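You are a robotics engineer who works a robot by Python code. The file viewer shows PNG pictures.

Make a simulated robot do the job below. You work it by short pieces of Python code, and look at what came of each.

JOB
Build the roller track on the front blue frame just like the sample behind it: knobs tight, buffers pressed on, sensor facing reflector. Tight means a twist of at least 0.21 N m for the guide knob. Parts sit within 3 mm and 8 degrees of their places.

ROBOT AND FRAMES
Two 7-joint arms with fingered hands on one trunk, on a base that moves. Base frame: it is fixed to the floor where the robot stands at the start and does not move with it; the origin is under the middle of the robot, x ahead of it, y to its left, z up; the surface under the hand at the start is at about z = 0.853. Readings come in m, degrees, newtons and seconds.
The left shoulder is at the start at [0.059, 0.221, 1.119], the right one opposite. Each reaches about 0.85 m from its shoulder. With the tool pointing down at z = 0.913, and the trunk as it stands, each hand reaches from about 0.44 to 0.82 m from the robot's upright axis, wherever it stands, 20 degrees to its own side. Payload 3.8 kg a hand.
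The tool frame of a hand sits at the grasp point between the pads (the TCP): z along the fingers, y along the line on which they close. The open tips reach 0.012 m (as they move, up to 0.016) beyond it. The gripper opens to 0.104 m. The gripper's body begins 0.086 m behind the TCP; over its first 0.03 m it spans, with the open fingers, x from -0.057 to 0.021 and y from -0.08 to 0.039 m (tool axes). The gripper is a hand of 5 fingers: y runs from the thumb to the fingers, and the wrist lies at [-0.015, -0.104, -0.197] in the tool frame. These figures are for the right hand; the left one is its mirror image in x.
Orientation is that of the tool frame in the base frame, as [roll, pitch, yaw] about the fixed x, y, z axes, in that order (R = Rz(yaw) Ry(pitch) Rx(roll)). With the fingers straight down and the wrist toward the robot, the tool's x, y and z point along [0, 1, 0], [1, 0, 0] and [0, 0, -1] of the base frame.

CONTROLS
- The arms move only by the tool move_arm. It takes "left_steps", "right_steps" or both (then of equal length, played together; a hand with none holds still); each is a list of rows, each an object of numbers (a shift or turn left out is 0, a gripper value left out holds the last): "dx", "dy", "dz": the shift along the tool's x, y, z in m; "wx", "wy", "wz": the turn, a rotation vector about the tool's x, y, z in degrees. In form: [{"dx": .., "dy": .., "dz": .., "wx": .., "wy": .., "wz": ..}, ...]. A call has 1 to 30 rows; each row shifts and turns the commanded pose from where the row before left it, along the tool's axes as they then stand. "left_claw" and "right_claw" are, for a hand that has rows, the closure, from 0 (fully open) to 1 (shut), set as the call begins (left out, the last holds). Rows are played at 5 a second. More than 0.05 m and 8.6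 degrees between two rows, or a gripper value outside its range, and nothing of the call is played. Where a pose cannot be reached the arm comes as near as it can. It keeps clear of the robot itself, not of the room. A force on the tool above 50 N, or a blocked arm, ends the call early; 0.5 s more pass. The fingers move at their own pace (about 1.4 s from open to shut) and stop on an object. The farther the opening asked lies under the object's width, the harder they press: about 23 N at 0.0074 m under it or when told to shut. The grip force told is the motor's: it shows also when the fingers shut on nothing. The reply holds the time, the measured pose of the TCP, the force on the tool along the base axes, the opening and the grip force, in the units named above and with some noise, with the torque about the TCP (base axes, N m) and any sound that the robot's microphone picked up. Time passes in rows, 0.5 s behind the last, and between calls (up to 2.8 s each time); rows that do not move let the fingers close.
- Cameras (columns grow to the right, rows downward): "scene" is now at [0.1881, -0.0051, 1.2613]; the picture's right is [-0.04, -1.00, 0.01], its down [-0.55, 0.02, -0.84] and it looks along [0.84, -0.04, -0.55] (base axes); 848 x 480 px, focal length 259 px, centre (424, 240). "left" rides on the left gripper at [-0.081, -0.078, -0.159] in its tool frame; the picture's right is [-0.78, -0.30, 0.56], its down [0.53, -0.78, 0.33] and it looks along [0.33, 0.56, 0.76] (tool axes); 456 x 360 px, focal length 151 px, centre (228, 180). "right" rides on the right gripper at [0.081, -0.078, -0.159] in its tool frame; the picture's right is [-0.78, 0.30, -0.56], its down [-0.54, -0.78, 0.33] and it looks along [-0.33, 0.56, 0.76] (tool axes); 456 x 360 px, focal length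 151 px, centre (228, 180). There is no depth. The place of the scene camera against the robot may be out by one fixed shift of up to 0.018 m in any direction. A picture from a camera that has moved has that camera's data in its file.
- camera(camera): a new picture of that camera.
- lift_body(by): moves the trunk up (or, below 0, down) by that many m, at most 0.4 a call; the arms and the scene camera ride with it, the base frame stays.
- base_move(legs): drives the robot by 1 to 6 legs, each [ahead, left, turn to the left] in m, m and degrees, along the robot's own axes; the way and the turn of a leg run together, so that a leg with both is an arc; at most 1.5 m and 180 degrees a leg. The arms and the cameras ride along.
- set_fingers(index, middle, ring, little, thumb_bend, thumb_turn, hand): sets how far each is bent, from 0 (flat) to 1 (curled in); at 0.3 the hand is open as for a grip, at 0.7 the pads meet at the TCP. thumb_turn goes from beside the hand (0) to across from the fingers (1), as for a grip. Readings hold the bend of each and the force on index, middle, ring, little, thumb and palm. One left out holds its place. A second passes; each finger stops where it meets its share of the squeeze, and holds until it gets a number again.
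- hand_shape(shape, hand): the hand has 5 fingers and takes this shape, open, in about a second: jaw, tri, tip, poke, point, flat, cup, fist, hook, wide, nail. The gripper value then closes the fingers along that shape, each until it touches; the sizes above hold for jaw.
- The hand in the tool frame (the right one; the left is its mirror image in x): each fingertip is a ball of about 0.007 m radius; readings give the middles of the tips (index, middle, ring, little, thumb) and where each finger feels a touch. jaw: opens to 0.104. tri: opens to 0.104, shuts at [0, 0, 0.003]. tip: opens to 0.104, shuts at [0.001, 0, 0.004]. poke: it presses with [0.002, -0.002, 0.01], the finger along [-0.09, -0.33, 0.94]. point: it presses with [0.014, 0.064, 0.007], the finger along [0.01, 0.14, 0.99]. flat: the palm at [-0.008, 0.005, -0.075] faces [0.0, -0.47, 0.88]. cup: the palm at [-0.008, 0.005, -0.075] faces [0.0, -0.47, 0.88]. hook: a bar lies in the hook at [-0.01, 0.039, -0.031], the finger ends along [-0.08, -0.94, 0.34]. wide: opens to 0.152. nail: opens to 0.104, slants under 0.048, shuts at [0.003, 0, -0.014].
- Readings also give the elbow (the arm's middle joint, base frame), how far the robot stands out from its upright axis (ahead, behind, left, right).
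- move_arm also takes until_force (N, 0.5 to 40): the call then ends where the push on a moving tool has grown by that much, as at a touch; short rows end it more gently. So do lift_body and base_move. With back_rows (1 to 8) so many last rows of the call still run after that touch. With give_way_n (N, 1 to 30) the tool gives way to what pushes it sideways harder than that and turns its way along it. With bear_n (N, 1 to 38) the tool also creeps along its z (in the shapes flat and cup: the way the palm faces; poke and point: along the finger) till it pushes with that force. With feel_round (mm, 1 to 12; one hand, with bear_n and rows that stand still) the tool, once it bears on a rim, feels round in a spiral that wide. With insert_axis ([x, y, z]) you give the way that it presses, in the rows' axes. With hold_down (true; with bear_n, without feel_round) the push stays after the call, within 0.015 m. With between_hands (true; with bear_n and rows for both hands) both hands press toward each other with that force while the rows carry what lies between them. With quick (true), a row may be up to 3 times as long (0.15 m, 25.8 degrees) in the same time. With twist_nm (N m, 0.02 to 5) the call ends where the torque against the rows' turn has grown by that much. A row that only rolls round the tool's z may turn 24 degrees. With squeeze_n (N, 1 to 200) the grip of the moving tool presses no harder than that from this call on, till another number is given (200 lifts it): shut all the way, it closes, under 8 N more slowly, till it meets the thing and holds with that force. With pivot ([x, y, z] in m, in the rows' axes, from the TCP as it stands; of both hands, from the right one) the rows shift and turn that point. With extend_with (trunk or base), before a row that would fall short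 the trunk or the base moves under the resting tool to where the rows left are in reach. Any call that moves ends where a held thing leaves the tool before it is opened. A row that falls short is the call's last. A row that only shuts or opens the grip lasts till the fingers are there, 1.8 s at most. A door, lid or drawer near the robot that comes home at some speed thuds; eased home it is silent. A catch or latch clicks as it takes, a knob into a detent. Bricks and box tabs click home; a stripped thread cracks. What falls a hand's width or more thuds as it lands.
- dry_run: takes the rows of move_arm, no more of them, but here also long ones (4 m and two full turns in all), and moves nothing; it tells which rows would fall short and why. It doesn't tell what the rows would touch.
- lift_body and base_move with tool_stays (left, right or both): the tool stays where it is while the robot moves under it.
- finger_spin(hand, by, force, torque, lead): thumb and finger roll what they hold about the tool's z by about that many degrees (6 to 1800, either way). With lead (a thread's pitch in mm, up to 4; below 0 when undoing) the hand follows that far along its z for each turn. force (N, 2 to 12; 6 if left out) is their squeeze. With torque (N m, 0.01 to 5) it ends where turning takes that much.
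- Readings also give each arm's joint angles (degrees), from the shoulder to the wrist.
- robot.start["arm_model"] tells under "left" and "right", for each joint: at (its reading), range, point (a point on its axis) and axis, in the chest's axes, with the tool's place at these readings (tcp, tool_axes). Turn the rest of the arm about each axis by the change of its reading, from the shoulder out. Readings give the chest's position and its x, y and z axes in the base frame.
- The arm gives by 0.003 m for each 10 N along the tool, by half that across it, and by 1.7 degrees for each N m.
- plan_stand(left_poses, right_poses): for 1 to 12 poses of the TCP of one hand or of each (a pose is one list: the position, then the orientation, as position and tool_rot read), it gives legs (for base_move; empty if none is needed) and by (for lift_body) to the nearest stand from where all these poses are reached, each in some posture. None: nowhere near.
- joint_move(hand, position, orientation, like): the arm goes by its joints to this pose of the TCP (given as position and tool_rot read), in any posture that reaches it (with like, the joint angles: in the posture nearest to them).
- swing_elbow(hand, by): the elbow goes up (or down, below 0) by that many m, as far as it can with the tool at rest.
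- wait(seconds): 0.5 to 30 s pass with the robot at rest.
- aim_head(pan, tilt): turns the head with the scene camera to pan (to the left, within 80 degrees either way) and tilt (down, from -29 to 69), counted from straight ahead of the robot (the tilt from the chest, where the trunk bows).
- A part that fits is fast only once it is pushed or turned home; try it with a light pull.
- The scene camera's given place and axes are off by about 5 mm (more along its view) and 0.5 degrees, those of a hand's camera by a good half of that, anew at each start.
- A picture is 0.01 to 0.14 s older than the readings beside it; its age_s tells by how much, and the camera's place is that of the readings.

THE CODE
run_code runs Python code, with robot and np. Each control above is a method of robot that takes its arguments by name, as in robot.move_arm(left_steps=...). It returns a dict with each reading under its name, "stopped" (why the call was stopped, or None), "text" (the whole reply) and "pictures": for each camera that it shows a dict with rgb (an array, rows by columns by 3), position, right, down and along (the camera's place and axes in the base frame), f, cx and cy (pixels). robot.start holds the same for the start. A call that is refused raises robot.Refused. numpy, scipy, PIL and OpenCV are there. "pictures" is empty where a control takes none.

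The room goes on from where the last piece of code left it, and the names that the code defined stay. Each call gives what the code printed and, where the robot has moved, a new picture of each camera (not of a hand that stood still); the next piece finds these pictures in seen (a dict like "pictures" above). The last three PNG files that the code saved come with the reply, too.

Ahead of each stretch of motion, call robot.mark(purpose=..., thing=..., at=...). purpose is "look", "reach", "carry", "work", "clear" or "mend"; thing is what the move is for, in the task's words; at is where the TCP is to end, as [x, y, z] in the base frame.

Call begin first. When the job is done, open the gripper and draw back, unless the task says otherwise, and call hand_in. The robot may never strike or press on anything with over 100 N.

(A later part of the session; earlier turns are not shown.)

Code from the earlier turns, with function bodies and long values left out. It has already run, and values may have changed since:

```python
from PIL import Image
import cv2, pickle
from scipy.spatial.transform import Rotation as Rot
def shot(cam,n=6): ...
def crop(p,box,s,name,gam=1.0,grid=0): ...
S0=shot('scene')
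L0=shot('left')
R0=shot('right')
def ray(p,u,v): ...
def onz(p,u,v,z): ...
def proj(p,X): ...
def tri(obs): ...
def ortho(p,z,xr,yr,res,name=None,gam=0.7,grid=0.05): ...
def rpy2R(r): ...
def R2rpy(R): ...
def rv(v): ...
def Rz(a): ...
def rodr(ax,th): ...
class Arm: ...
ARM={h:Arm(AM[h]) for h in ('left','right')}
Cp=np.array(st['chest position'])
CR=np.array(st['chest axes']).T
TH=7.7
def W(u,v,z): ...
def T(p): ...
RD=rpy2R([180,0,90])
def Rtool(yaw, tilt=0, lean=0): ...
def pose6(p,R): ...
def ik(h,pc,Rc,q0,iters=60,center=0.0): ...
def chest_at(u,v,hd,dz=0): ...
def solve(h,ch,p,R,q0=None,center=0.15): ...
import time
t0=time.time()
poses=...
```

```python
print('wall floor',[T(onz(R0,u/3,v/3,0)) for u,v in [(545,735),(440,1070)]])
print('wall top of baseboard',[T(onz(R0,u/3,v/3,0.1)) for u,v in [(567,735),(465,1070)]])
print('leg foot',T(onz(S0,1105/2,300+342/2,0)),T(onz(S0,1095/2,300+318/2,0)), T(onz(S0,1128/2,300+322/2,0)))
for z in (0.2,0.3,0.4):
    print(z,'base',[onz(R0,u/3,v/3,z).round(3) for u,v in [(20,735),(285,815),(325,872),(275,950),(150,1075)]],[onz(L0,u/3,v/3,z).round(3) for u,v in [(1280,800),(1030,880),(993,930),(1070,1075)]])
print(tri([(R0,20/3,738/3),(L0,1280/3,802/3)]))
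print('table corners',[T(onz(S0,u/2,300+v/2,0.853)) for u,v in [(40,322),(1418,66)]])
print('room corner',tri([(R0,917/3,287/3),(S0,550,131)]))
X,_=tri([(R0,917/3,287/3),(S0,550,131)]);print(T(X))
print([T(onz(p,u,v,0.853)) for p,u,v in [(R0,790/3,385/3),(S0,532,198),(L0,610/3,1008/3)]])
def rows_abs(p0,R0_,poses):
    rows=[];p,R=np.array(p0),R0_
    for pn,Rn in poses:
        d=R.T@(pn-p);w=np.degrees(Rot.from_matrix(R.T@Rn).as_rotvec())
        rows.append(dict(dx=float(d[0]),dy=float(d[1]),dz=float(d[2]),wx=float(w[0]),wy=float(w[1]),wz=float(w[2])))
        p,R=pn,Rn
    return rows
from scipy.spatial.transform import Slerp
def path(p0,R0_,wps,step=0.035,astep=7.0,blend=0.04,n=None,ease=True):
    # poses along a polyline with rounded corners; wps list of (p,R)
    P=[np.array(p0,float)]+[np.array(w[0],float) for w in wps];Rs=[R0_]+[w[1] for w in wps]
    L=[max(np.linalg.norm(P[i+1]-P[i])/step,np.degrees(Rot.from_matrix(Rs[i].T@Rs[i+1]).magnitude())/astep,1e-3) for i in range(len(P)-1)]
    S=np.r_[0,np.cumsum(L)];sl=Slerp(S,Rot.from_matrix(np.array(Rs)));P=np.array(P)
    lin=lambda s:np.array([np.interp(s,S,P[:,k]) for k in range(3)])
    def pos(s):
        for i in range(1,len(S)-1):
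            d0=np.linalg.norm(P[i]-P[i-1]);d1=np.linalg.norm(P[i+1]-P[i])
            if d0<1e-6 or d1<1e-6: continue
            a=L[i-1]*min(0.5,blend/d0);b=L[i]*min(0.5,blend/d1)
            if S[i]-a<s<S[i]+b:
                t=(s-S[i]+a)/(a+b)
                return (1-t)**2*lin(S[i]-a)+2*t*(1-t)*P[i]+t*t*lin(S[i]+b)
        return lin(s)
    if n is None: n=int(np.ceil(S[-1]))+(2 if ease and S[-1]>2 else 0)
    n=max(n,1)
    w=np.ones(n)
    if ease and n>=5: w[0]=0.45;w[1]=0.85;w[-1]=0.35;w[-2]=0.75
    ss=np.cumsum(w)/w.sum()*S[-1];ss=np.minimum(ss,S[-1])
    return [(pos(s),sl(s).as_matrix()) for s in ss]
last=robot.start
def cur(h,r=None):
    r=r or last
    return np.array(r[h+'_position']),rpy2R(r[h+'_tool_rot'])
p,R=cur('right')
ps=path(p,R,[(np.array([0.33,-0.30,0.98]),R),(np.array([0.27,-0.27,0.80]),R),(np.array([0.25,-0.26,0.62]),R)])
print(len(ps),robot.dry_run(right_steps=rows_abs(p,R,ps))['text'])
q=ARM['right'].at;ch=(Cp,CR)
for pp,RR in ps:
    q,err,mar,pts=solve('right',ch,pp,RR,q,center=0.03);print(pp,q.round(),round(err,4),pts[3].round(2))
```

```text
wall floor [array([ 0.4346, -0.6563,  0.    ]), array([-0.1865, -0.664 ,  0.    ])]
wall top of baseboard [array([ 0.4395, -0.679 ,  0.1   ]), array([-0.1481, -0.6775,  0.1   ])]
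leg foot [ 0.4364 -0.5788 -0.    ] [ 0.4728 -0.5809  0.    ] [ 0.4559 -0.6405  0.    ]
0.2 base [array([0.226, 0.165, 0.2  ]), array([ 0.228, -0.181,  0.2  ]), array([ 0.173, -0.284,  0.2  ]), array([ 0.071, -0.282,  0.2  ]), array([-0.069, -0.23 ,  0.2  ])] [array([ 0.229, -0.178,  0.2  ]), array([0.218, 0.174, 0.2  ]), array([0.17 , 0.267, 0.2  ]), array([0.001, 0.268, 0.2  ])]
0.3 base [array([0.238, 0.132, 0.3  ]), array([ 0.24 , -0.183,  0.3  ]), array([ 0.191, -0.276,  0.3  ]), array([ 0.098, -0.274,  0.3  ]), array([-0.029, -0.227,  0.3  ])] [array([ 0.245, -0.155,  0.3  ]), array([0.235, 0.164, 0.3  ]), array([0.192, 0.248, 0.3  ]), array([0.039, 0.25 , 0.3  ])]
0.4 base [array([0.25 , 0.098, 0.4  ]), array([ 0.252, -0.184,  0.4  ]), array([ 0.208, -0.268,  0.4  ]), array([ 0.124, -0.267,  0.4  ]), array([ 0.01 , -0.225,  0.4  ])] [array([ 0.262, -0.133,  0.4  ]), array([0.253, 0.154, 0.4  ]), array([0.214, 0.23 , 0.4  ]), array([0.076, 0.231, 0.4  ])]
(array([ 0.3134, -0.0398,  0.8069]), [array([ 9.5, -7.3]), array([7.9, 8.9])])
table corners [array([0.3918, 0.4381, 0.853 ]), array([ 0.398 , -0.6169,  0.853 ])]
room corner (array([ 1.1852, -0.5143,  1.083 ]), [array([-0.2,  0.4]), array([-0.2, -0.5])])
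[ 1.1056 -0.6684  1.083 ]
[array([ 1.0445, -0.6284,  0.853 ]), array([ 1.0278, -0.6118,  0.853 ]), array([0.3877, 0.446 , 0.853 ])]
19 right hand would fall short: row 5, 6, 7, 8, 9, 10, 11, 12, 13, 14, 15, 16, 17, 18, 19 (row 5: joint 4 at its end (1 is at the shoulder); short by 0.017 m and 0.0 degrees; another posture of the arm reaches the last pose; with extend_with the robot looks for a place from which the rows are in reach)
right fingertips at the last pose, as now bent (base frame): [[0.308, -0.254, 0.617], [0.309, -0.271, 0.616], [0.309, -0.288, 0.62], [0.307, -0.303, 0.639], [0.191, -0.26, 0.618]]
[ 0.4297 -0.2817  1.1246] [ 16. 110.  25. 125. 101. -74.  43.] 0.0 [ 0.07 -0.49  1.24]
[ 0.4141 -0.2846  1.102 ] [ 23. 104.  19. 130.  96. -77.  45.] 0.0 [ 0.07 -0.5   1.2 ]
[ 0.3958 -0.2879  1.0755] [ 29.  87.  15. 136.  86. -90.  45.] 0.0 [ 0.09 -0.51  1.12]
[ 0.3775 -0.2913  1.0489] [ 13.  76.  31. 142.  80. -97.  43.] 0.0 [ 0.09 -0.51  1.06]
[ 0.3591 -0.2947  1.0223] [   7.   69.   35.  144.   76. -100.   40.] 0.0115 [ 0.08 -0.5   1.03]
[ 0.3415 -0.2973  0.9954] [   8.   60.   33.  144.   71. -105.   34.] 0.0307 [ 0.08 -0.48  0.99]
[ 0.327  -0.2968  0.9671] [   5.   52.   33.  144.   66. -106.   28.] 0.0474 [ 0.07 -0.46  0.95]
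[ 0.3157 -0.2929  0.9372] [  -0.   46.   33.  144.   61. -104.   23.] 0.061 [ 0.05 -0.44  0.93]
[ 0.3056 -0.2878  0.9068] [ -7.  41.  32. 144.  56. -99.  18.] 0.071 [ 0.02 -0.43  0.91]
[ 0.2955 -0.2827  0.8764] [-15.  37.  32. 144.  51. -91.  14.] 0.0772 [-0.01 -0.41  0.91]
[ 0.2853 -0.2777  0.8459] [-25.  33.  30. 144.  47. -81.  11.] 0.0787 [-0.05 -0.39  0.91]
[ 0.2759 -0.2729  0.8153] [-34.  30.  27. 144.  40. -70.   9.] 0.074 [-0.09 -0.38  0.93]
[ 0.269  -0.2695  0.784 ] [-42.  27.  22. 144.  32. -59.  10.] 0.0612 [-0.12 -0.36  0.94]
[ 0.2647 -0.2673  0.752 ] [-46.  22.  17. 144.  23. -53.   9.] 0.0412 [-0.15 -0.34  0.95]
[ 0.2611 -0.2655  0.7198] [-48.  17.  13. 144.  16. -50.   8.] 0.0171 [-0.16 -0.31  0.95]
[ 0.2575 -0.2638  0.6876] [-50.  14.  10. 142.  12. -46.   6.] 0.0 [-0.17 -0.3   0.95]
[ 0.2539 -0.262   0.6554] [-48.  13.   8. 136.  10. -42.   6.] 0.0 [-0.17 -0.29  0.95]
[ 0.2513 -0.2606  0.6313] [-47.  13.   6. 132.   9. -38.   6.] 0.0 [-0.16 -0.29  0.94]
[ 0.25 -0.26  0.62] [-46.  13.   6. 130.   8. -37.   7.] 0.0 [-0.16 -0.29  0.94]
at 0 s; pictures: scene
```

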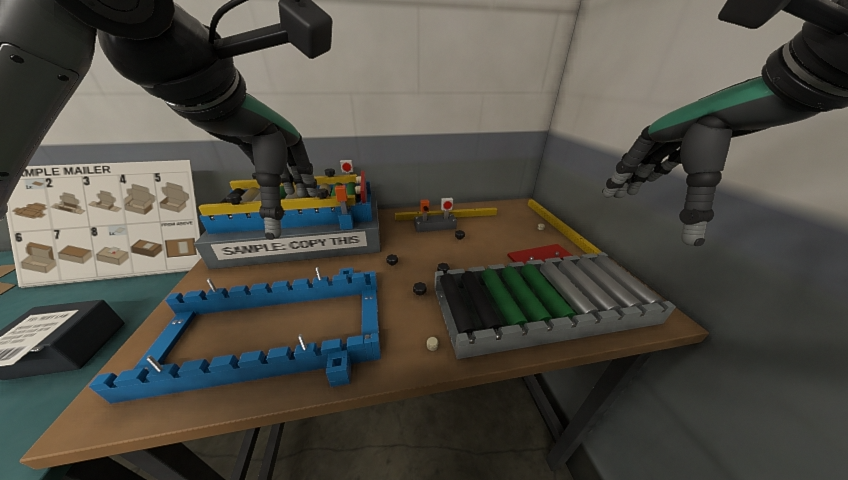

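```python
p,R=cur('right')
psR=path(p,R,[(np.array([0.335,-0.43,1.0]),R),(np.array([0.29,-0.42,0.84]),R),(np.array([0.225,-0.29,0.60]),R)],step=0.04,blend=0.1)
q=ARM['right'].at;ch=(Cp,CR)
for pp,RR in psR:
    q,err,mar,pts=solve('right',ch,pp,RR,q,center=0.01);print(pp,q.round(),round(err,4),pts[3].round(2))
pl,Rl=cur('left')
psL=path(pl,Rl,[(np.array([0.41,0.125,1.0]),Rz(-72)@RD)],n=len(psR))
print(len(psR),robot.dry_run(right_steps=rows_abs(p,R,psR),left_steps=rows_abs(pl,Rl,psL))['text'])
q=ARM['left'].at
for pp,RR in psL:
    q,err,mar,pts=solve('left',ch,pp,RR,q,center=0.01);print(pp,q.round(),round(err,4),pts[3].round(2))
```

```text
[ 0.43   -0.2917  1.1261] [ 17. 109.  24. 124. 100. -76.  41.] 0.0 [ 0.07 -0.49  1.23]
[ 0.4151 -0.3134  1.1063] [ 27.  96.  17. 128.  93. -84.  39.] 0.0 [ 0.08 -0.51  1.16]
[ 0.3976 -0.3389  1.083 ] [  24.   74.   27.  131.   80. -101.   33.] 0.0 [ 0.1  -0.51  1.06]
[ 0.38   -0.3645  1.0597] [  11.   65.   40.  134.   76. -105.   26.] 0.0 [ 0.08 -0.5   1.01]
[ 0.3619 -0.3891  1.0334] [  -0.   58.   51.  136.   74. -105.   19.] 0.0 [ 0.05 -0.48  0.98]
[ 0.3458 -0.4074  1.0053] [ -10.   52.   58.  137.   73. -102.   13.] 0.0 [ 0.02 -0.47  0.96]
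[ 0.3318 -0.4193  0.9754] [-17.  45.  62. 139.  72. -98.   7.] 0.0 [-0.01 -0.45  0.95]
[ 0.3198 -0.4249  0.9437] [-23.  39.  63. 140.  70. -93.   3.] 0.0 [-0.04 -0.43  0.94]
[ 0.3098 -0.4242  0.9103] [-28.  33.  61. 142.  66. -88.  -1.] 0.0 [-0.07 -0.4   0.93]
[ 0.3002 -0.4192  0.876 ] [-31.  27.  58. 143.  62. -83.  -5.] 0.0 [-0.09 -0.38  0.92]
[ 0.2906 -0.4105  0.8413] [-34.  21.  53. 143.  58. -79.  -9.] 0.0 [-0.11 -0.35  0.92]
[ 0.2809 -0.3981  0.8061] [-36.  15.  48. 144.  52. -74. -14.] 0.0 [-0.13 -0.32  0.91]
[ 0.2712 -0.382   0.7704] [-38.   9.  42. 143.  47. -68. -18.] 0.0 [-0.14 -0.29  0.91]
[ 0.2618 -0.3636  0.7359] [-40.   4.  37. 141.  42. -62. -21.] 0.0 [-0.15 -0.26  0.92]
[ 0.2528 -0.3457  0.7028] [-43.   0.  31. 139.  38. -56. -24.] 0.0 [-0.16 -0.24  0.92]
[ 0.2439 -0.3277  0.6696] [-44.  -2.  26. 135.  35. -50. -26.] 0.0 [-0.16 -0.23  0.93]
[ 0.2349 -0.3098  0.6365] [-45.  -3.  21. 131.  32. -43. -27.] 0.0 [-0.17 -0.22  0.93]
[ 0.2281 -0.2963  0.6116] [-46.  -3.  18. 127.  30. -38. -27.] 0.0 [-0.17 -0.22  0.93]
[ 0.225 -0.29   0.6  ] [-46.  -2.  16. 125.  29. -36. -25.] 0.0 [-0.17 -0.22  0.93]
19 every row is in reach
left fingertips at the last pose, as now bent (base frame): [[0.422, 0.068, 0.996], [0.438, 0.072, 0.995], [0.455, 0.077, 0.999], [0.468, 0.084, 1.018], [0.391, 0.181, 0.997]]
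right fingertips at the last pose, as now bent (base frame): [[0.283, -0.284, 0.597], [0.284, -0.301, 0.596], [0.284, -0.318, 0.6], [0.282, -0.333, 0.619], [0.166, -0.29, 0.598]]
[0.4822 0.1453 1.12  ] [  94.   44.  -47.  116.   67. -109.   55.] 0.0 [0.28 0.41 1.12]
[0.4786 0.1442 1.114 ] [  97.   48.  -52.  118.   71. -104.   54.] 0.0 [0.27 0.42 1.13]
[0.4743 0.1431 1.1069] [ 99.  51. -55. 119.  75. -99.  51.] 0.0 [0.26 0.43 1.13]
[0.47   0.1419 1.0998] [ 99.  54. -57. 120.  77. -95.  48.] 0.0 [0.25 0.44 1.13]
[0.4658 0.1407 1.0928] [100.  56. -58. 121.  79. -91.  45.] 0.0 [0.24 0.45 1.14]
[0.4615 0.1395 1.0857] [100.  58. -59. 122.  81. -88.  41.] 0.0 [0.24 0.45 1.13]
[0.4573 0.1383 1.0786] [ 99.  60. -60. 123.  83. -85.  37.] 0.0 [0.23 0.46 1.13]
[0.453  0.1371 1.0715] [ 99.  61. -61. 124.  85. -83.  33.] 0.0 [0.22 0.46 1.13]
[0.4488 0.1359 1.0644] [ 98.  62. -61. 125.  87. -80.  28.] 0.0 [0.22 0.47 1.13]
[0.4445 0.1347 1.0574] [ 97.  64. -61. 125.  89. -78.  24.] 0.0 [0.21 0.47 1.13]
[0.4402 0.1335 1.0503] [ 96.  64. -62. 125.  91. -76.  19.] 0.0 [0.21 0.47 1.12]
[0.436  0.1323 1.0432] [ 95.  65. -62. 125.  93. -75.  15.] 0.0 [0.21 0.47 1.12]
[0.4317 0.1311 1.0361] [ 93.  66. -62. 126.  95. -73.  10.] 0.0 [0.2  0.48 1.12]
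[0.4275 0.1299 1.029 ] [ 92.  66. -62. 126.  97. -72.   5.] 0.0 [0.2  0.48 1.11]
[0.4232 0.1287 1.0219] [ 91.  67. -62. 125.  99. -71.   0.] 0.0 [0.2  0.48 1.11]
[0.4189 0.1275 1.0149] [ 89.  67. -62. 125. 101. -71.  -5.] 0.0 [0.2  0.48 1.11]
[0.4147 0.1263 1.0078] [ 88.  67. -62. 125. 102. -71. -10.] 0.0 [0.2  0.48 1.11]
[0.4115 0.1254 1.0025] [ 87.  67. -61. 125. 104. -71. -13.] 0.0 [0.2  0.48 1.1 ]
[0.41  0.125 1.   ] [ 87.  67. -61. 125. 104. -71. -15.] 0.0 [0.2  0.48 1.1 ]
at 0 s; pictures: scene
```

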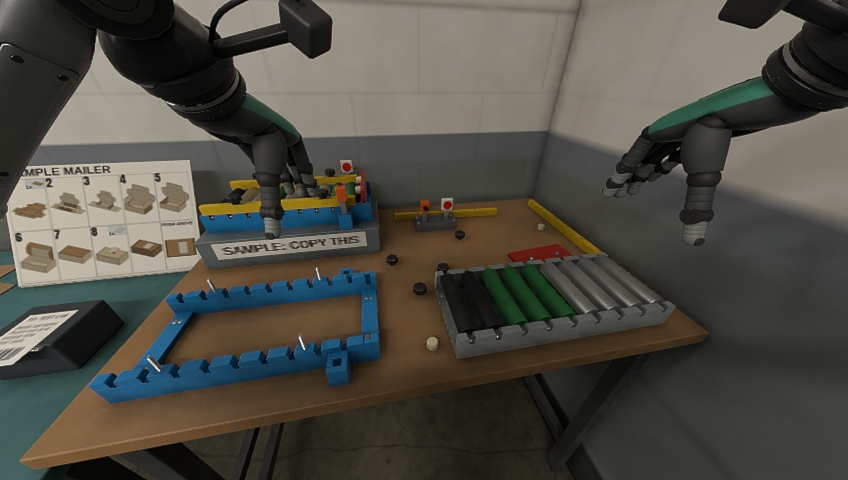

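```python
LOG=[]
def show(r,hs=('left',)):
    print('t',r.get('clock'),'stopped:',r['stopped'])
    for h in hs:
        p=np.array(r[h+'_position'])
        print(h,'uvz',T(p).round(4),'rpy',r[h+'_tool_rot'],'F',r[h+'_force'],'Tq',r[h+'_ft_torque'],'w',r[h+'_grip_width'],'g',r[h+'_grasp_force'],'ff',r[h+'_finger forces'])
        print('   q',r[h+'_joint angles'],'elbow',T(np.array(r[h+'_elbow'])).round(3))
    known=set(robot.start.keys())
    ex={k:v for k,v in r.items() if k not in known}
    if ex: print('   extra',ex)
def do(fn,hs=('left',),**kw):
    global last
    r=getattr(robot,fn)(**kw); last=r; LOG.append((fn,{k:v for k,v in r.items() if k!='pictures'})); show(r,hs); return r
robot.mark(purpose='reach',thing='black roller',at=[0.41,0.125,1.0])
r=do('move_arm',hs=('left','right'),right_steps=rows_abs(p,R,psR),left_steps=rows_abs(pl,Rl,psL),left_claw=0.62)
print(r['text'])
S1=shot('scene');L1=shot('left');st1=r
```

```text
t 4.3 stopped: None
left uvz [0.423  0.0704 0.9991] rpy [180.0, -0.1, 18.0] F [0.7, 0.3, 0.3] Tq [0.0, 0.02, 0.03] w 0.0395 g 0.0 ff [0.0, 0.0, 0.0, 0.0, 0.0, 0.0]
   q [67.7, 59.3, -39.7, 124.9, 97.1, -80.6, -12.6] elbow [0.271 0.431 1.05 ]
right uvz [ 0.1834 -0.3155  0.5994] rpy [-180.0, 0.0, 90.0] F [0.3, -0.3, -0.3] Tq [0.01, -0.01, 0.01] w 0.1035 g 0.0 ff [0.0, 0.0, 0.0, 0.0, 0.0, 0.1]
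   q [-49.7, 11.8, 10.8, 125.7, 18.7, -30.4, -3.3] elbow [-0.208 -0.26   0.947]
   extra {"left joints allow a turn about the tool's z of": [170.0, -200.0], "right joints allow a turn about the tool's z of": [20.0, -50.0]}
clock: 4.3
left_position: [0.4098, 0.1264, 0.9991]
left_tool_rot: [180.0, -0.1, 18.0]
left_force: [0.7, 0.3, 0.3]
left_ft_torque: [0.0, 0.02, 0.03]
left_grip_width: 0.0395
left_grasp_force: 0.0
left_shape: jaw
left_bend: [0.55, 0.55, 0.55, 0.55, 0.55, 1.0]
left_finger forces: [0.0, 0.0, 0.0, 0.0, 0.0, 0.0]
left_fingertips: [[-0.0062, 0.0274, 0.0041], [0.0111, 0.0257, 0.0037], [0.0269, 0.0277, 0.0002], [0.0417, 0.0296, -0.0122], [0.0001, -0.0286, 0.003]]
left_joint angles: [67.7, 59.3, -39.7, 124.9, 97.1, -80.6, -12.6]
left_elbow: [0.2109, 0.4633, 1.0499]
right_position: [0.224, -0.2881, 0.5994]
right_tool_rot: [-180.0, 0.0, 90.0]
right_force: [0.3, -0.3, -0.3]
right_ft_torque: [0.01, -0.01, 0.01]
right_grip_width: 0.1035
right_grasp_force: 0.0
right_shape: jaw
right_bend: [0.3, 0.3, 0.3, 0.3, 0.3, 0.97]
right_finger forces: [0.0, 0.0, 0.0, 0.0, 0.0, 0.1]
right_fingertips: [[0.0054, 0.0587, 0.0031], [-0.0114, 0.0585, 0.0044], [-0.028, 0.0597, 0.0004], [-0.0435, 0.0578, -0.0196], [0.0007, -0.0579, 0.0015]]
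right_joint angles: [-49.7, 11.8, 10.8, 125.7, 18.7, -30.4, -3.3]
right_elbow: [-0.1713, -0.2855, 0.9473]
left joints allow a turn about the tool's z of: [170.0, -200.0]
right joints allow a turn about the tool's z of: [20.0, -50.0]
trunk travel left (down, up): [-0.2, 0.256]
robot x, y, heading: [-0.0002, 0.0027, -0.1]
stands out: [0.476, 0.316, 0.541, 0.351]
chest position: [0.0199, 0.0001, 1.1259]
chest axes: [[0.9849, 0.0, -0.173], [0.0, 1.0, -0.0001], [0.173, 0.0001, 0.9849]]
head pan, tilt: [-2.6, 23.1]
at 4 s; pictures: scene, right, left
```

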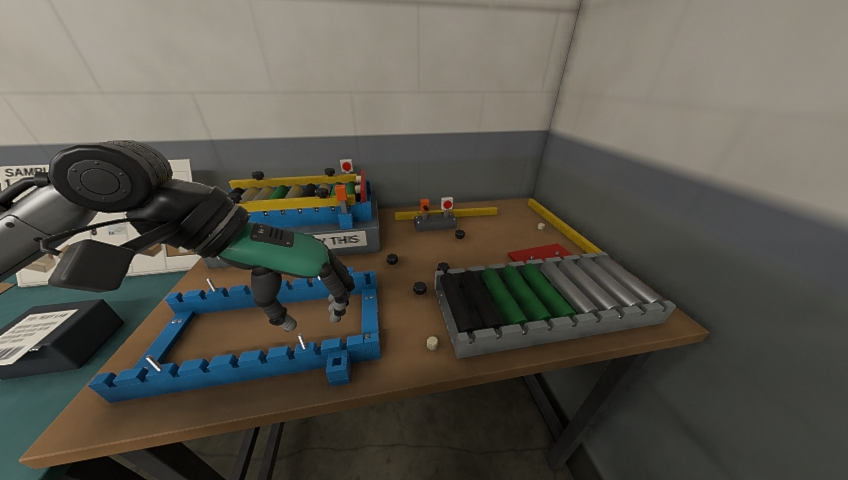

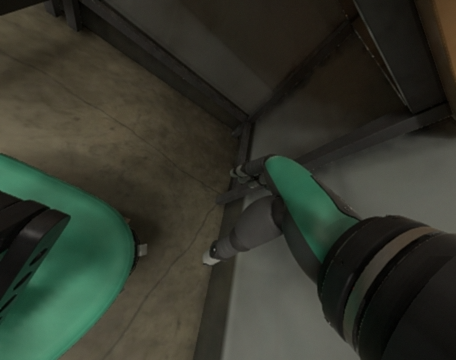

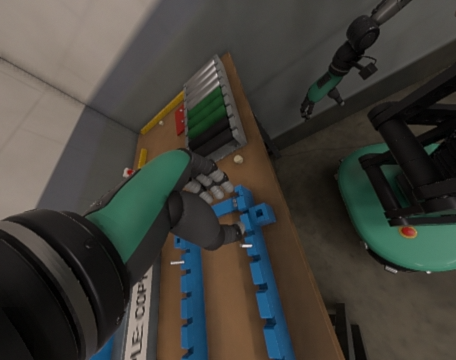

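```python
crop(S1,(215,150,395,240),8,'a.png',0.7,grid=10)
crop(S1,(200,200,380,345),7,'b.png',0.6,grid=10)
crop(L1,(150,120,310,360),5,'c.png',0.7,grid=10)
```

```text
at 4 s; pictures: a.png, b.png, c.png
```

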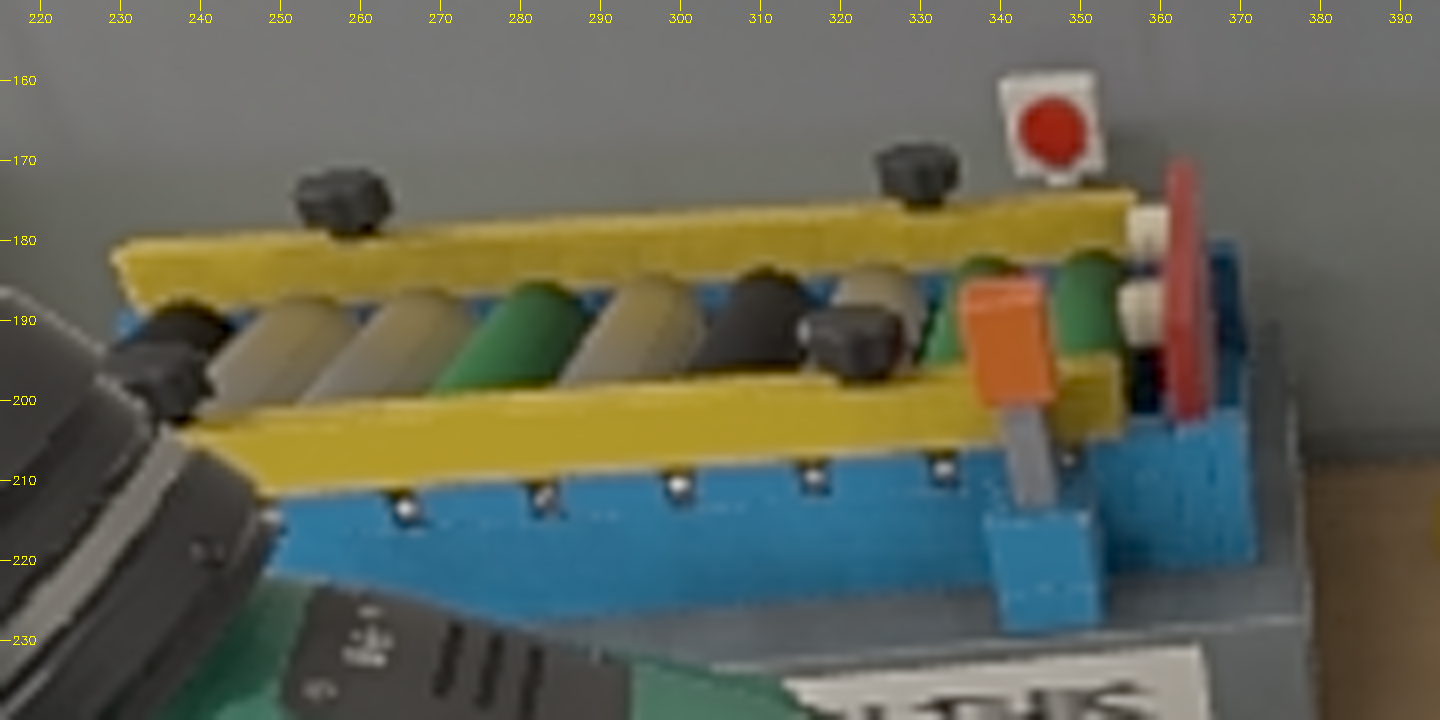

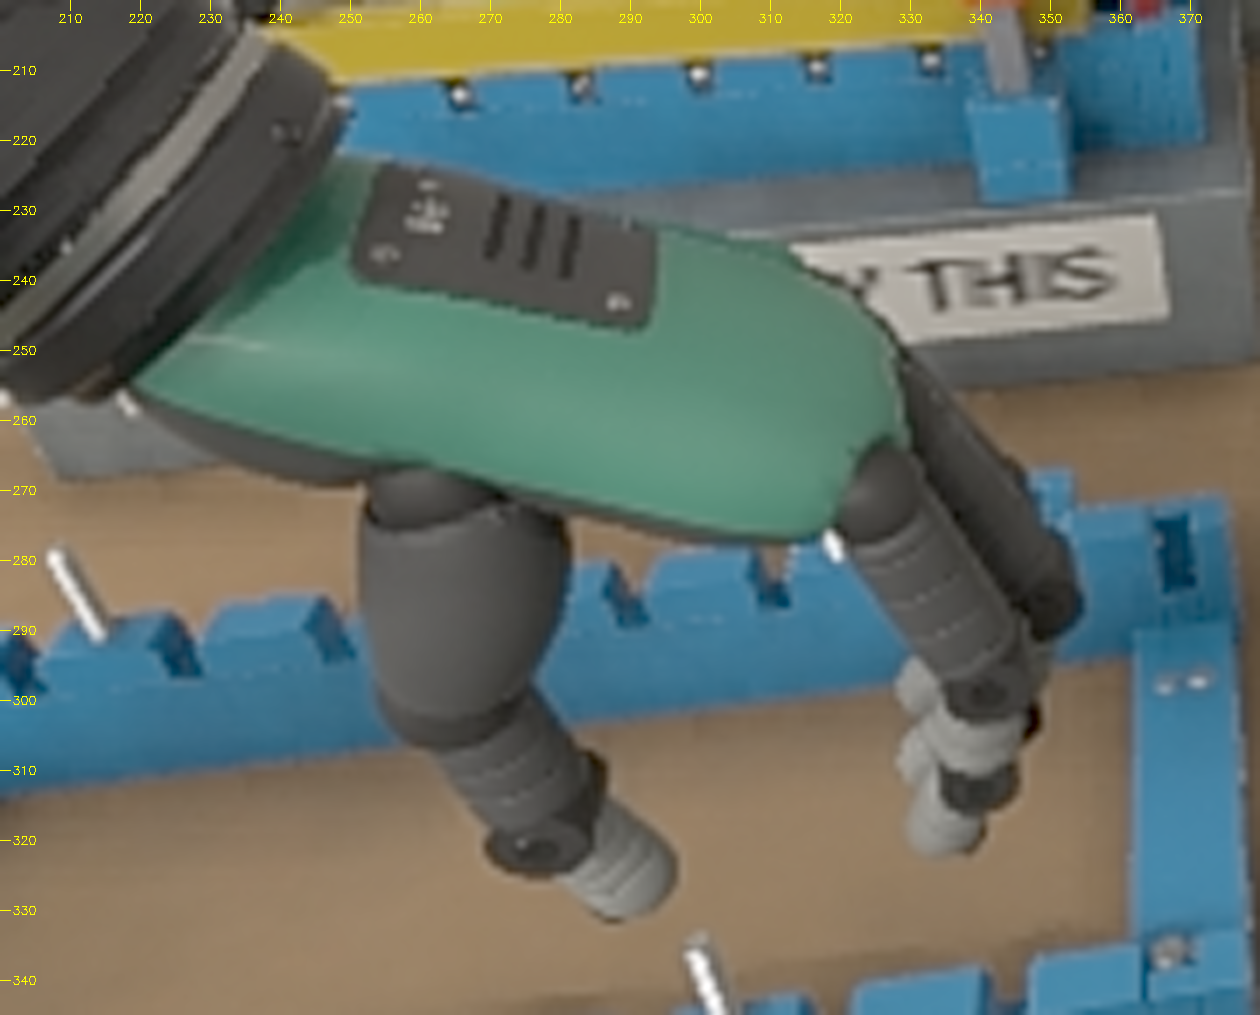

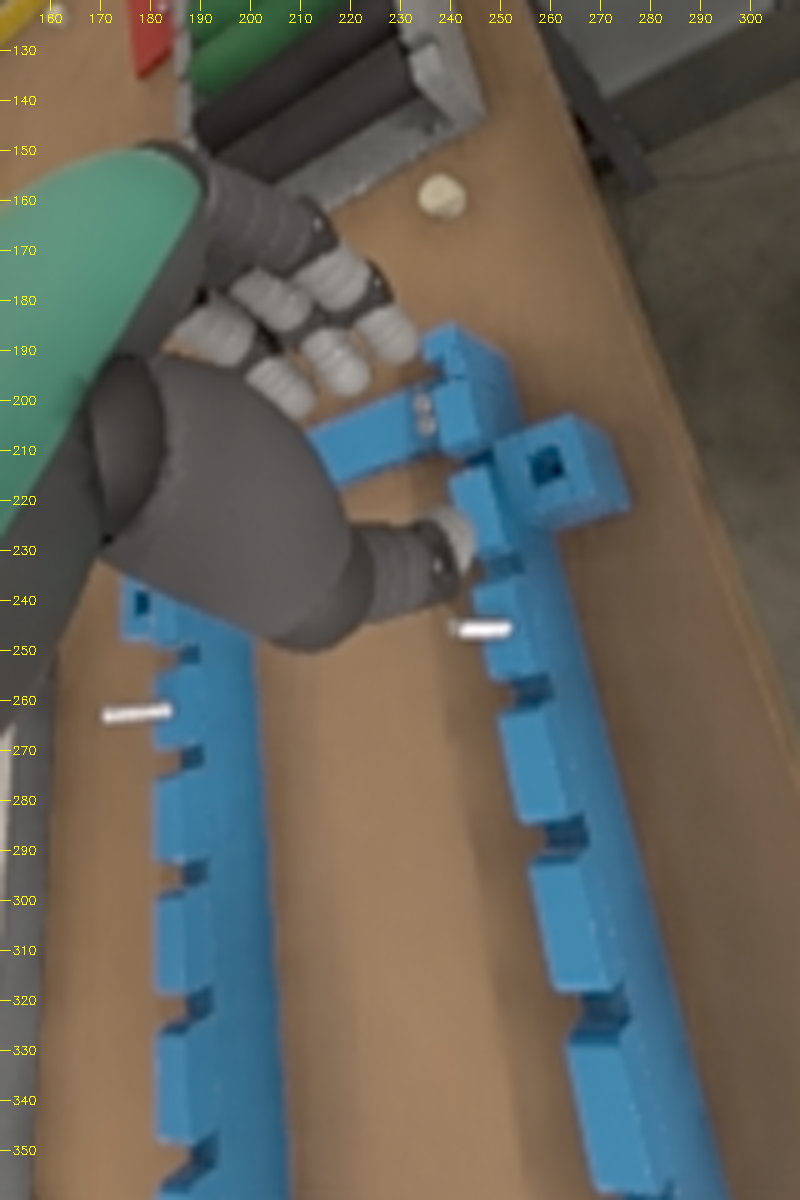

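```python
for i in range(3):
    r=robot.camera(camera='left');p=r['pictures']['left'];print(list(r.keys()),p['position'],p['right'],p['along'])
print(last['pictures']['left']['position'],last['left_position'])
for PP,s in ((L0,robot.start),(L1,st1)):
    p,R=cur('left',s);print(R.T@(PP['position']-p),R.T@PP['right'],R.T@PP['down'],R.T@PP['along'])
print(S0['position'],S1['position'],S0['along'],S1['along'])
crop(S0,(80,335,240,410),9,'a.png',0.7,grid=10)
crop(S0,(235,320,395,395),9,'b.png',0.7,grid=10)
crop(L0,(260,155,345,270),10,'c.png',0.7,grid=10)
```

```text
['stopped', 'text', 'taken', 'pictures'] [0.3088 0.174  1.1591] [-0.8286  0.0428 -0.5582] [ 0.4904 -0.4253 -0.7607]
['stopped', 'text', 'taken', 'pictures'] [0.3088 0.174  1.1591] [-0.8286  0.0428 -0.5582] [ 0.4904 -0.4253 -0.7607]
['stopped', 'text', 'taken', 'pictures'] [0.3088 0.174  1.1591] [-0.8286  0.0428 -0.5582] [ 0.4904 -0.4253 -0.7607]
Traceback (most recent call last):
  File "code13", line 4, in <module>
    print(last['pictures']['left']['position'],last['left_position'])
          ~~~~~~~~~~~~~~~~^^^^^^^^
KeyError: 'left'
at 4 s; pictures: none, as the robot has not moved
```

```python
print(last['pictures'].keys())
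for PP,s in ((L0,robot.start),(L1,st1)):
    p,R=cur('left',s);print(R.T@(PP['position']-p),R.T@PP['right'],R.T@PP['down'],R.T@PP['along'])
print(S0['position'],S1['position'],S0['along'],S1['along'])
crop(S0,(80,335,240,410),9,'a.png',0.7,grid=10)
crop(S0,(235,320,395,395),9,'b.png',0.7,grid=10)
crop(L0,(260,155,345,270),10,'c.png',0.7,grid=10)
```

```text
dict_keys([])
[-0.0802 -0.0768 -0.1587] [-0.7759 -0.2965  0.5568] [ 0.5353 -0.7765  0.3324] [0.3337 0.556  0.7612]
[-0.0811 -0.0765 -0.1601] [-0.7758 -0.2968  0.5568] [ 0.5356 -0.7764  0.3323] [0.3336 0.556  0.7613]
[ 0.1881 -0.0051  1.2613] [ 0.1883 -0.0049  1.2602] [ 0.8373 -0.0413 -0.5452] [ 0.8368 -0.0414 -0.5459]
at 4 s; pictures: a.png, b.png, c.png
```

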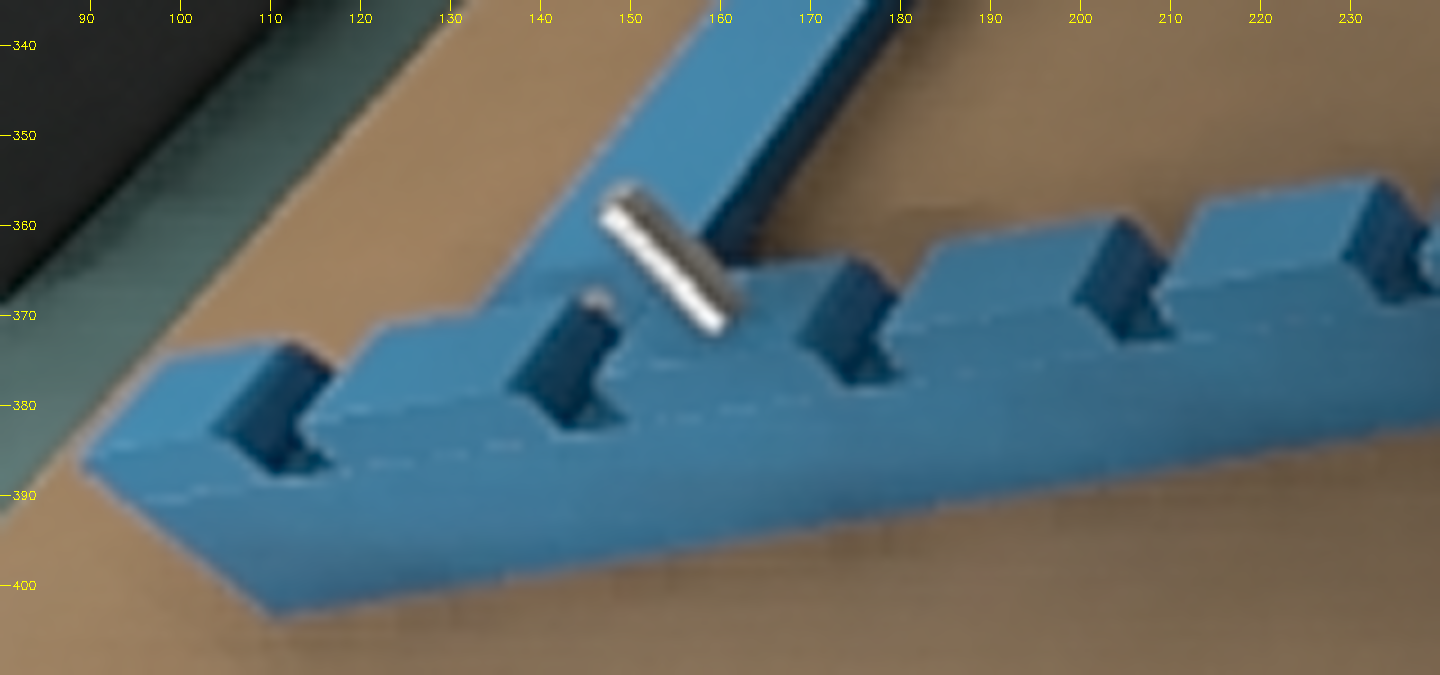

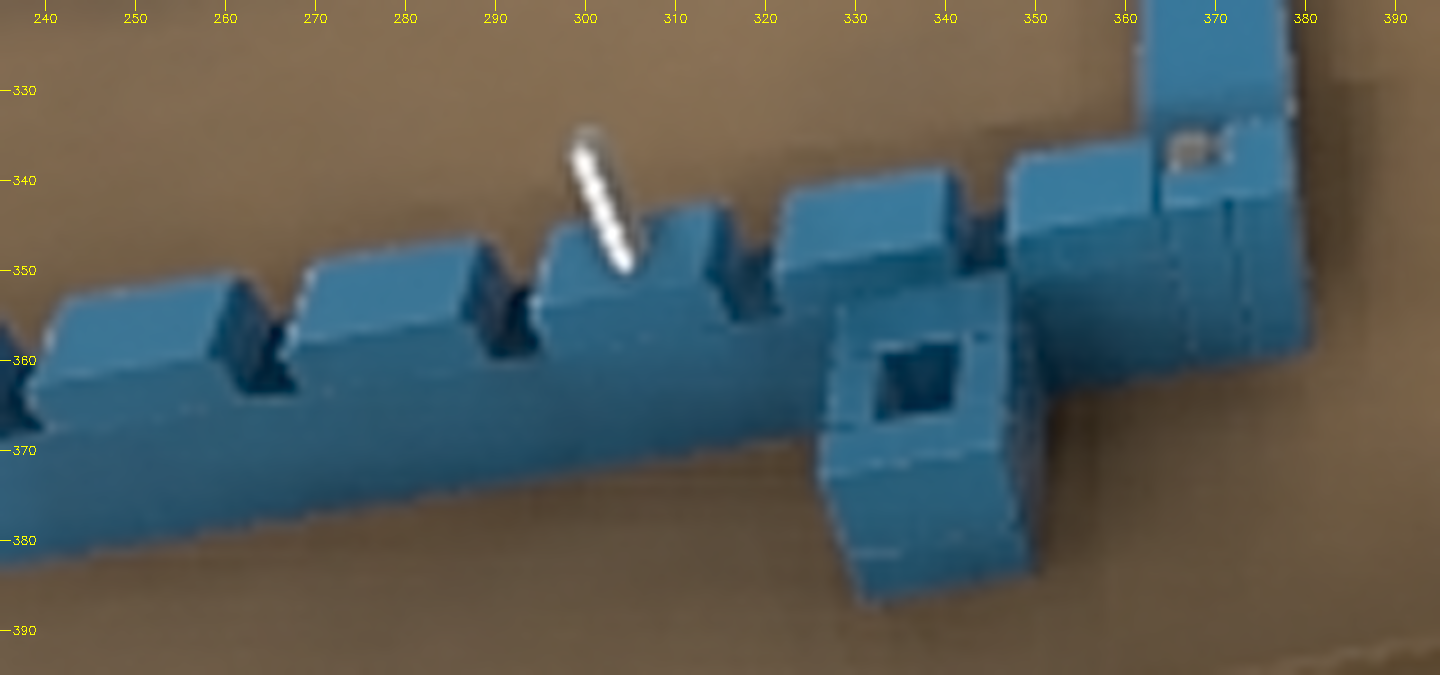

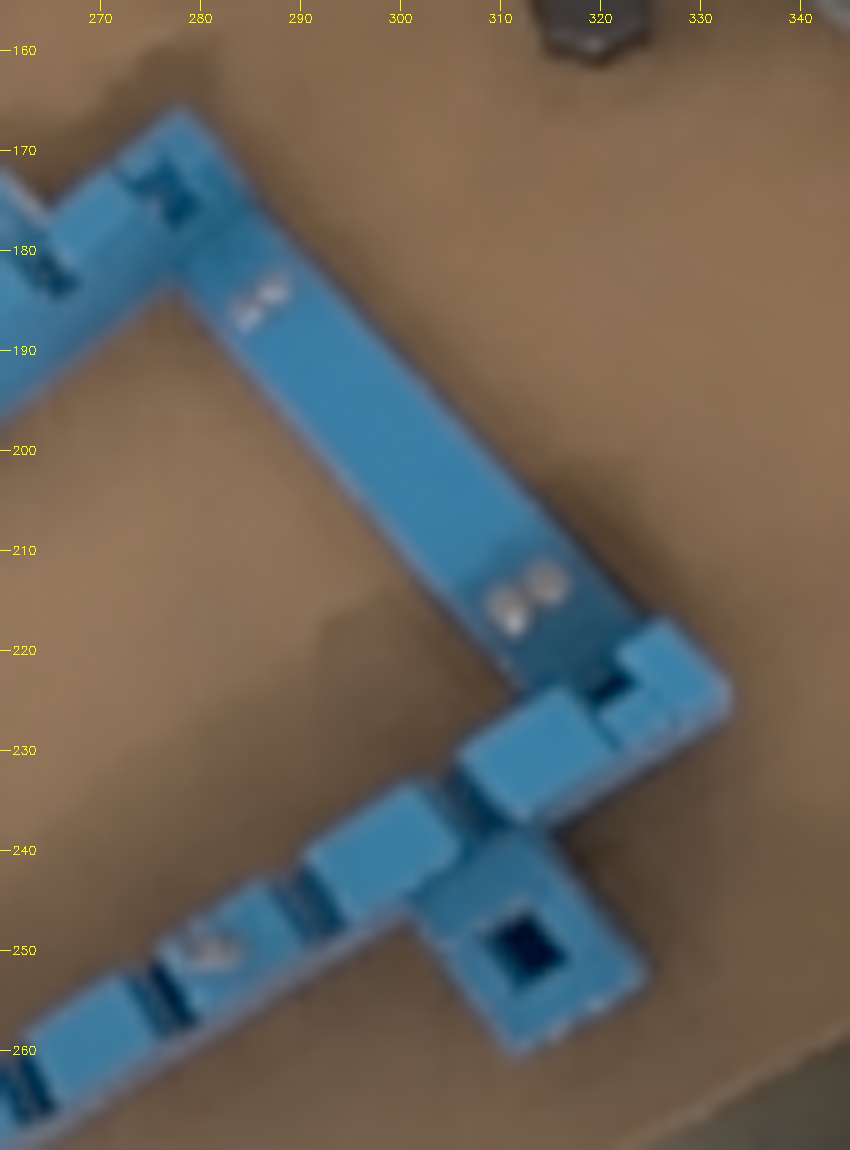

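```python
src=r'''
from scipy.ndimage import map_coordinates, gaussian_filter
PAR={}; SIG={}; PRI={}
def par(name,val,sig):
    PAR[name]=val;PRI[name]=val;SIG[name]=sig
for c,(st_,sr) in {'scene':(0.004,0.5),'left':(0.002,0.3),'right':(0.002,0.3)}.items():
    for k in 'xyz': par(c+'_t'+k,0.0,st_); par(c+'_r'+k,0.0,sr)
for k in 'xyz': par('scene_s'+k,0.0,0.01)
par('zt',0.853,0.002)
VIEWS={}
def addview(name,p,cam,state=None):
    s=state or last
    q=dict(p);q['cam']=cam;q['hd']=s['robot x, y, heading'][2];q['name']=name
    if 'f32' not in q: q['f32']=q['rgb'].astype(np.float32)
    q['sm']=np.stack([gaussian_filter(255*(q['f32'][...,i]/255)**0.8,0.5) for i in range(3)],-1)
    VIEWS[name]=q;return q
def cal(p,P=None):
    P=P or PAR;c=p['cam']
    M=np.array([p['right'],p['down'],p['along']]).T
    u_,s_,vt=np.linalg.svd(M);M=u_@vt
    pos=np.array(p['position'])+M@np.array([P[c+'_t'+k] for k in 'xyz'])
    if c=='scene': pos=pos+Rz(p['hd'])@np.array([P['scene_s'+k] for k in 'xyz'])
    M=M@rv([P[c+'_r'+k] for k in 'xyz'])
    q=dict(p);q['position']=pos;q['right'],q['down'],q['along']=M.T
    return q
# primitives: ('box',R,t,lo,hi)  ('cyl',a,b,r)
def hit(prims,o,D):
    best=np.full(len(D),np.inf);N=np.zeros((len(D),3));ID=np.full(len(D),-1)
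    for i,pr in enumerate(prims):
        if pr[0]=='box':
            _,R,t,lo,hi=pr;ol=R.T@(o-t);dl=D@R
            with np.errstate(divide='ignore',invalid='ignore'):
                t1=(lo-ol)/dl;t2=(hi-ol)/dl
            tn=np.minimum(t1,t2);tf=np.maximum(t1,t2);ta=tn.max(1);tb=tf.min(1)
            m=(ta<=tb)&(ta>0)&(ta<best)
            if m.any():
                ax=tn[m].argmax(1);best[m]=ta[m];N[m]=R.T[ax]*(-np.sign(dl[m,ax]))[:,None];ID[m]=i
        else:
            _,a,b,r=pr;L=np.linalg.norm(b-a);e=(b-a)/L;oc=o-a;oa=oc@e;da=D@e
            op=oc-oa*e;dp=D-da[:,None]*e;A=(dp*dp).sum(1)+1e-12;B=dp@op;C=op@op-r*r;disc=B*B-A*C
            s=np.sqrt(np.maximum(disc,0));c1=(-B-s)/A;c2=(-B+s)/A
            with np.errstate(divide='ignore',invalid='ignore'):
                s1=(0-oa)/da;s2=(L-oa)/da
            sn=np.minimum(s1,s2);sf=np.maximum(s1,s2);ta=np.maximum(c1,sn);tb=np.minimum(c2,sf)
            m=(disc>0)&(ta<=tb)&(ta>0)&(ta<best)
            if m.any():
                side=(c1>=sn)[m];nn=np.where(side[:,None],(op+dp[m]*ta[m,None])/r,-np.sign(da[m])[:,None]*e)
                best[m]=ta[m];N[m]=nn;ID[m]=i
    return best,N,ID
BE=[(a,b) for a in range(8) for b in range(a+1,8) if bin(a^b).count('1')==1]
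BC=np.array([[(i>>k)&1 for k in range(3)] for i in range(8)])
NC=16
def segs(prims,o):
    out=[]
    for pr in prims:
        if pr[0]=='box':
            _,R,t,lo,hi=pr;C=(lo+BC*(hi-lo))@R.T+t
            out.append(C[np.array(BE)])
        else:
            _,a,b,r=pr;e=(b-a)/np.linalg.norm(b-a);w=o-a;w=w-(w@e)*e;d=np.linalg.norm(w);w=w/d;n=np.cross(e,w)
            c=min(r/d,0.99);s=np.sqrt(1-c*c)
            out.append(np.array([[a+r*(c*w+sg*s*n),b+r*(c*w+sg*s*n)] for sg in (1,-1)]))
            th=np.arange(NC+1)*2*np.pi/NC;ring=r*1.012*(np.cos(th)[:,None]*w+np.sin(th)[:,None]*n)
            for cc in (a,b): out.append(np.stack([cc+ring[:-1],cc+ring[1:]],1))
    return np.concatenate(out)
def rays(p,uv):
    D=np.array(p['along'])+np.outer((uv[:,0]-p['cx'])/p['f'],p['right'])+np.outer((uv[:,1]-p['cy'])/p['f'],p['down'])
    return D/np.linalg.norm(D,axis=1)[:,None]
def samples(p,prims,occl=(),sp=1.5,margin=0.8):
    o=np.array(p['position']);Sg=segs(prims,o)
    ok=((Sg-o)@p['along']>0.02).all(1)
    A=proj(p,Sg[:,0]);B=proj(p,Sg[:,1]);Lp=np.linalg.norm(B-A,axis=1)
    idx=[];ts=[]
    for i in np.where(ok&(Lp>0.3))[0]:
        n=int(min(max(1,Lp[i]/sp),300));idx+= [i]*n;ts+=list((np.arange(n)+0.5)/n)
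    idx=np.array(idx,int);ts=np.array(ts)
    X=Sg[idx,0]*(1-ts[:,None])+Sg[idx,1]*ts[:,None];uv=proj(p,X);d=(B-A)[idx]/Lp[idx,None];n=np.stack([-d[:,1],d[:,0]],1)
    H,Wd=p['rgb'].shape[:2]
    m=(uv[:,0]>3)&(uv[:,0]<Wd-3)&(uv[:,1]>3)&(uv[:,1]<H-3)
    idx,ts,X,uv,n=idx[m],ts[m],X[m],uv[m],n[m]
    if len(idx)==0: return idx,ts,uv,n,np.zeros(0,bool)
    allp=list(prims)+list(occl);dist=np.linalg.norm(X-o,axis=1)
    t1,N1,I1=hit(allp,o,rays(p,uv+0.25*n));t2,N2,I2=hit(allp,o,rays(p,uv-0.25*n))
    tm=np.minimum(t1,t2)
    with np.errstate(invalid='ignore'):
        vis=(np.abs(tm-dist)<0.006)&(np.minimum(t1,t2)>dist-0.006)
        dif=((N1*N2).sum(1)<0.8)|(np.abs(t1-t2)>0.008)
    m=vis&dif
    sil=((I1<0)|(I2<0))
    return idx[m],ts[m],uv[m],n[m],sil[m]
def look(img,uv):
    return np.stack([map_coordinates(img[...,i],[uv[...,1]-0.5,uv[...,0]-0.5],order=1,mode='nearest') for i in range(3)],-1)
def find(p,uv,n,rad=2.5,thr=5):
    s=np.arange(-rad-0.75,rad+0.76,0.25)
    pr=look(p['sm'],uv[:,None]+s[None,:,None]*n[:,None])
    g=np.linalg.norm(pr[:,4:]-pr[:,:-4],axis=-1);sc=s[2:-2]
    pk=np.zeros_like(g,bool);pk[:,1:-1]=(g[:,1:-1]>=g[:,:-2])&(g[:,1:-1]>g[:,2:])
    score=g*pk*np.exp(-0.5*(sc/(0.7*rad))**2)
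    j=np.clip(score.argmax(1),1,len(sc)-2);ar=np.arange(len(j));g0=g[ar,j]
    wgt=np.maximum(g-0.7*g0[:,None],0)*(np.abs(sc[None]-sc[j][:,None])<=1.0)
    off=(wgt*sc).sum(1)/(wgt.sum(1)+1e-9)
    ok=(score.max(1)>0)&(g0>thr)
    return off,ok,g0
MODELS={}
def hand_occ(p):
    return p.get('occ',[])
def match(vn,mn,rad):
    p=cal(VIEWS[vn]);fn,col=MODELS[mn];prims=fn(PAR)
    idx,ts,uv,n,sil=samples(p,prims,hand_occ(p))
    if len(idx)==0: return None
    off,ok,g=find(p,uv,n,rad)
    tg=uv+off[:,None]*n
    if col is not None:
        c1=col(look(p['f32'],tg+1.2*n));c2=col(look(p['f32'],tg-1.2*n))
        ok&=np.where(sil,c1^c2,c1&c2)
    if 'mask' in p: ok&=p['mask'][np.clip(tg[:,1].astype(int),0,p['mask'].shape[0]-1),np.clip(tg[:,0].astype(int),0,p['mask'].shape[1]-1)]==0
    return dict(vn=vn,mn=mn,idx=idx[ok],ts=ts[ok],tg=tg[ok],n=n[ok],w=np.minimum(g[ok]/15,1))
def resid(m,P,cache=None):
    p=cal(VIEWS[m['vn']],P)
    if cache is not None:
        if m['mn'] not in cache: cache[m['mn']]=MODELS[m['mn']][0](P)
        prims=cache[m['mn']]
    else: prims=MODELS[m['mn']][0](P)
    Sg=segs(prims,p['position'])
    X=Sg[m['idx'],0]*(1-m['ts'][:,None])+Sg[m['idx'],1]*m['ts'][:,None]
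    return ((proj(p,X)-m['tg'])*m['n']).sum(1)
EXTRA=[]
def fit(pairs,free,rads=(3,2,1.5),sigpx=1.0,verbose=True,extra=True):
    free=[k for k in PAR if any(k==f or (f.endswith('*') and k.startswith(f[:-1])) for f in free)]
    for rad in rads:
        ms=[m for m in (match(v,mn,rad) for v,mn in pairs) if m is not None and len(m['idx'])>0]
        def allres(P):
            c={};return np.concatenate([resid(m,P,c) for m in ms])
        def exres(P): return np.concatenate([np.zeros(0)]+[np.atleast_1d(f(P)) for f in EXTRA]) if extra else np.zeros(0)
        w0=np.concatenate([m['w'] for m in ms]);r0=allres(PAR);e0=exres(PAR);sg=np.array([SIG[k] for k in free])
        J=[];Je=[]
        for k in free:
            P=dict(PAR);P[k]+=SIG[k]*0.01;J.append((allres(P)-r0)/0.01);Je.append((exres(P)-e0)/0.01)
        J=np.array(J).T;Je=np.array(Je).T.reshape(len(e0),len(free));x0=np.array([(PAR[k]-PRI[k])/SIG[k] for k in free]);dx=np.zeros(len(free))
        for it in range(8):
            r=r0+J@dx;w=w0/(1+(r/(0.25*rad))**2)/sigpx**2
            H=J.T@(J*w[:,None])+np.eye(len(free))+Je.T@Je
            dx=np.linalg.solve(H,-J.T@(w*r0)-x0-Je.T@e0)
        for k,d in zip(free,dx): PAR[k]+=d*SIG[k]
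    sd=np.sqrt(np.diag(np.linalg.inv(H)))*sg
    if verbose:
        print(' '.join('%s/%s n%d %.2f;'%(m['vn'],m['mn'],len(m['idx']),np.median(np.abs(resid(m,PAR)))) for m in ms))
        print(', '.join('%s %.4f(%.4f)'%(k,PAR[k],s) for k,s in zip(free,sd)))
    return ms
def overlay(vn,mns,box,s,name,gam=0.7,pts=(),grid=10):
    p=cal(VIEWS[vn]);a=crop(p,box,s,name,gam,grid=grid)
    for mn in mns:
        prims=MODELS[mn][0](PAR) if isinstance(mn,str) else mn
        idx,ts,uv,n,sil=samples(p,prims,sp=1.0)
        for x,y in (uv-box[:2])*s: cv2.circle(a,(int(x),int(y)),1,(255,0,255),-1)
    for X in pts:
        x,y=(proj(p,X)[0]-box[:2])*s;cv2.drawMarker(a,(int(x),int(y)),(0,255,0),cv2.MARKER_CROSS,12,1)
    Image.fromarray(a).save(name);return a
def bx(R,t,a0,a1,b0,b1,z0,z1): return ('box',R,t,np.array([min(a0,a1),min(b0,b1),z0]),np.array([max(a0,a1),max(b0,b1),z1]))
'''
exec(src)
for n_,p_,c_,s_ in [('S0',S0,'scene',robot.start),('L0',L0,'left',robot.start),('R0',R0,'right',robot.start),('S1',S1,'scene',st1),('L1',L1,'left',st1)]: addview(n_,p_,c_,s_)
def tt(obs):
    X,e=tri([(cal(VIEWS[v]),a,b) for v,a,b in obs]);print(T(X).round(4),e);return X
# near socket hole top centre, near right stud top/base, corner
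tt([('S0',337,362),('L0',312.6,249.7),('L1',259.3,213)])
tt([('S0',300.3,335.3),('L0',280.3,249.5),('L1',240.5,245.7)])
tt([('S0',305,349),('L0',282,250.3),('L1',251.8,245.7)])
tt([('S0',378.5,341.3),('L0',333,224)])
tt([('S0',89,386),('L0',199.5,303)])
tt([('S0',317,268),('L0',242,190.5),('L1',170.5,263)])
```

```text
[0.4282 0.0554 0.895 ] [array([-0.2,  1.5]), array([0. , 0.4]), array([-1.5, -0.1])]
[0.457  0.105  0.9316] [array([-0.7,  1.2]), array([-0.6, -0.2]), array([-0.6, -1.1])]
[0.456  0.1075 0.8993] [array([-1.9,  1.7]), array([ 1.3, -0.2]), array([-1.9,  0.4])]
[ 0.4476 -0.0085  0.9064] [array([ 0.4, -0.2]), array([-0.3,  0.2])]
[0.4562 0.3925 0.8913] [array([-0.9, -0. ]), array([ 0.3, -0.2])]
[0.6285 0.1083 0.9272] [array([-0.1, -1.2]), array([ 0.3, -0. ]), array([0.9, 0.2])]
at 4 s; pictures: none, as the robot has not moved
```

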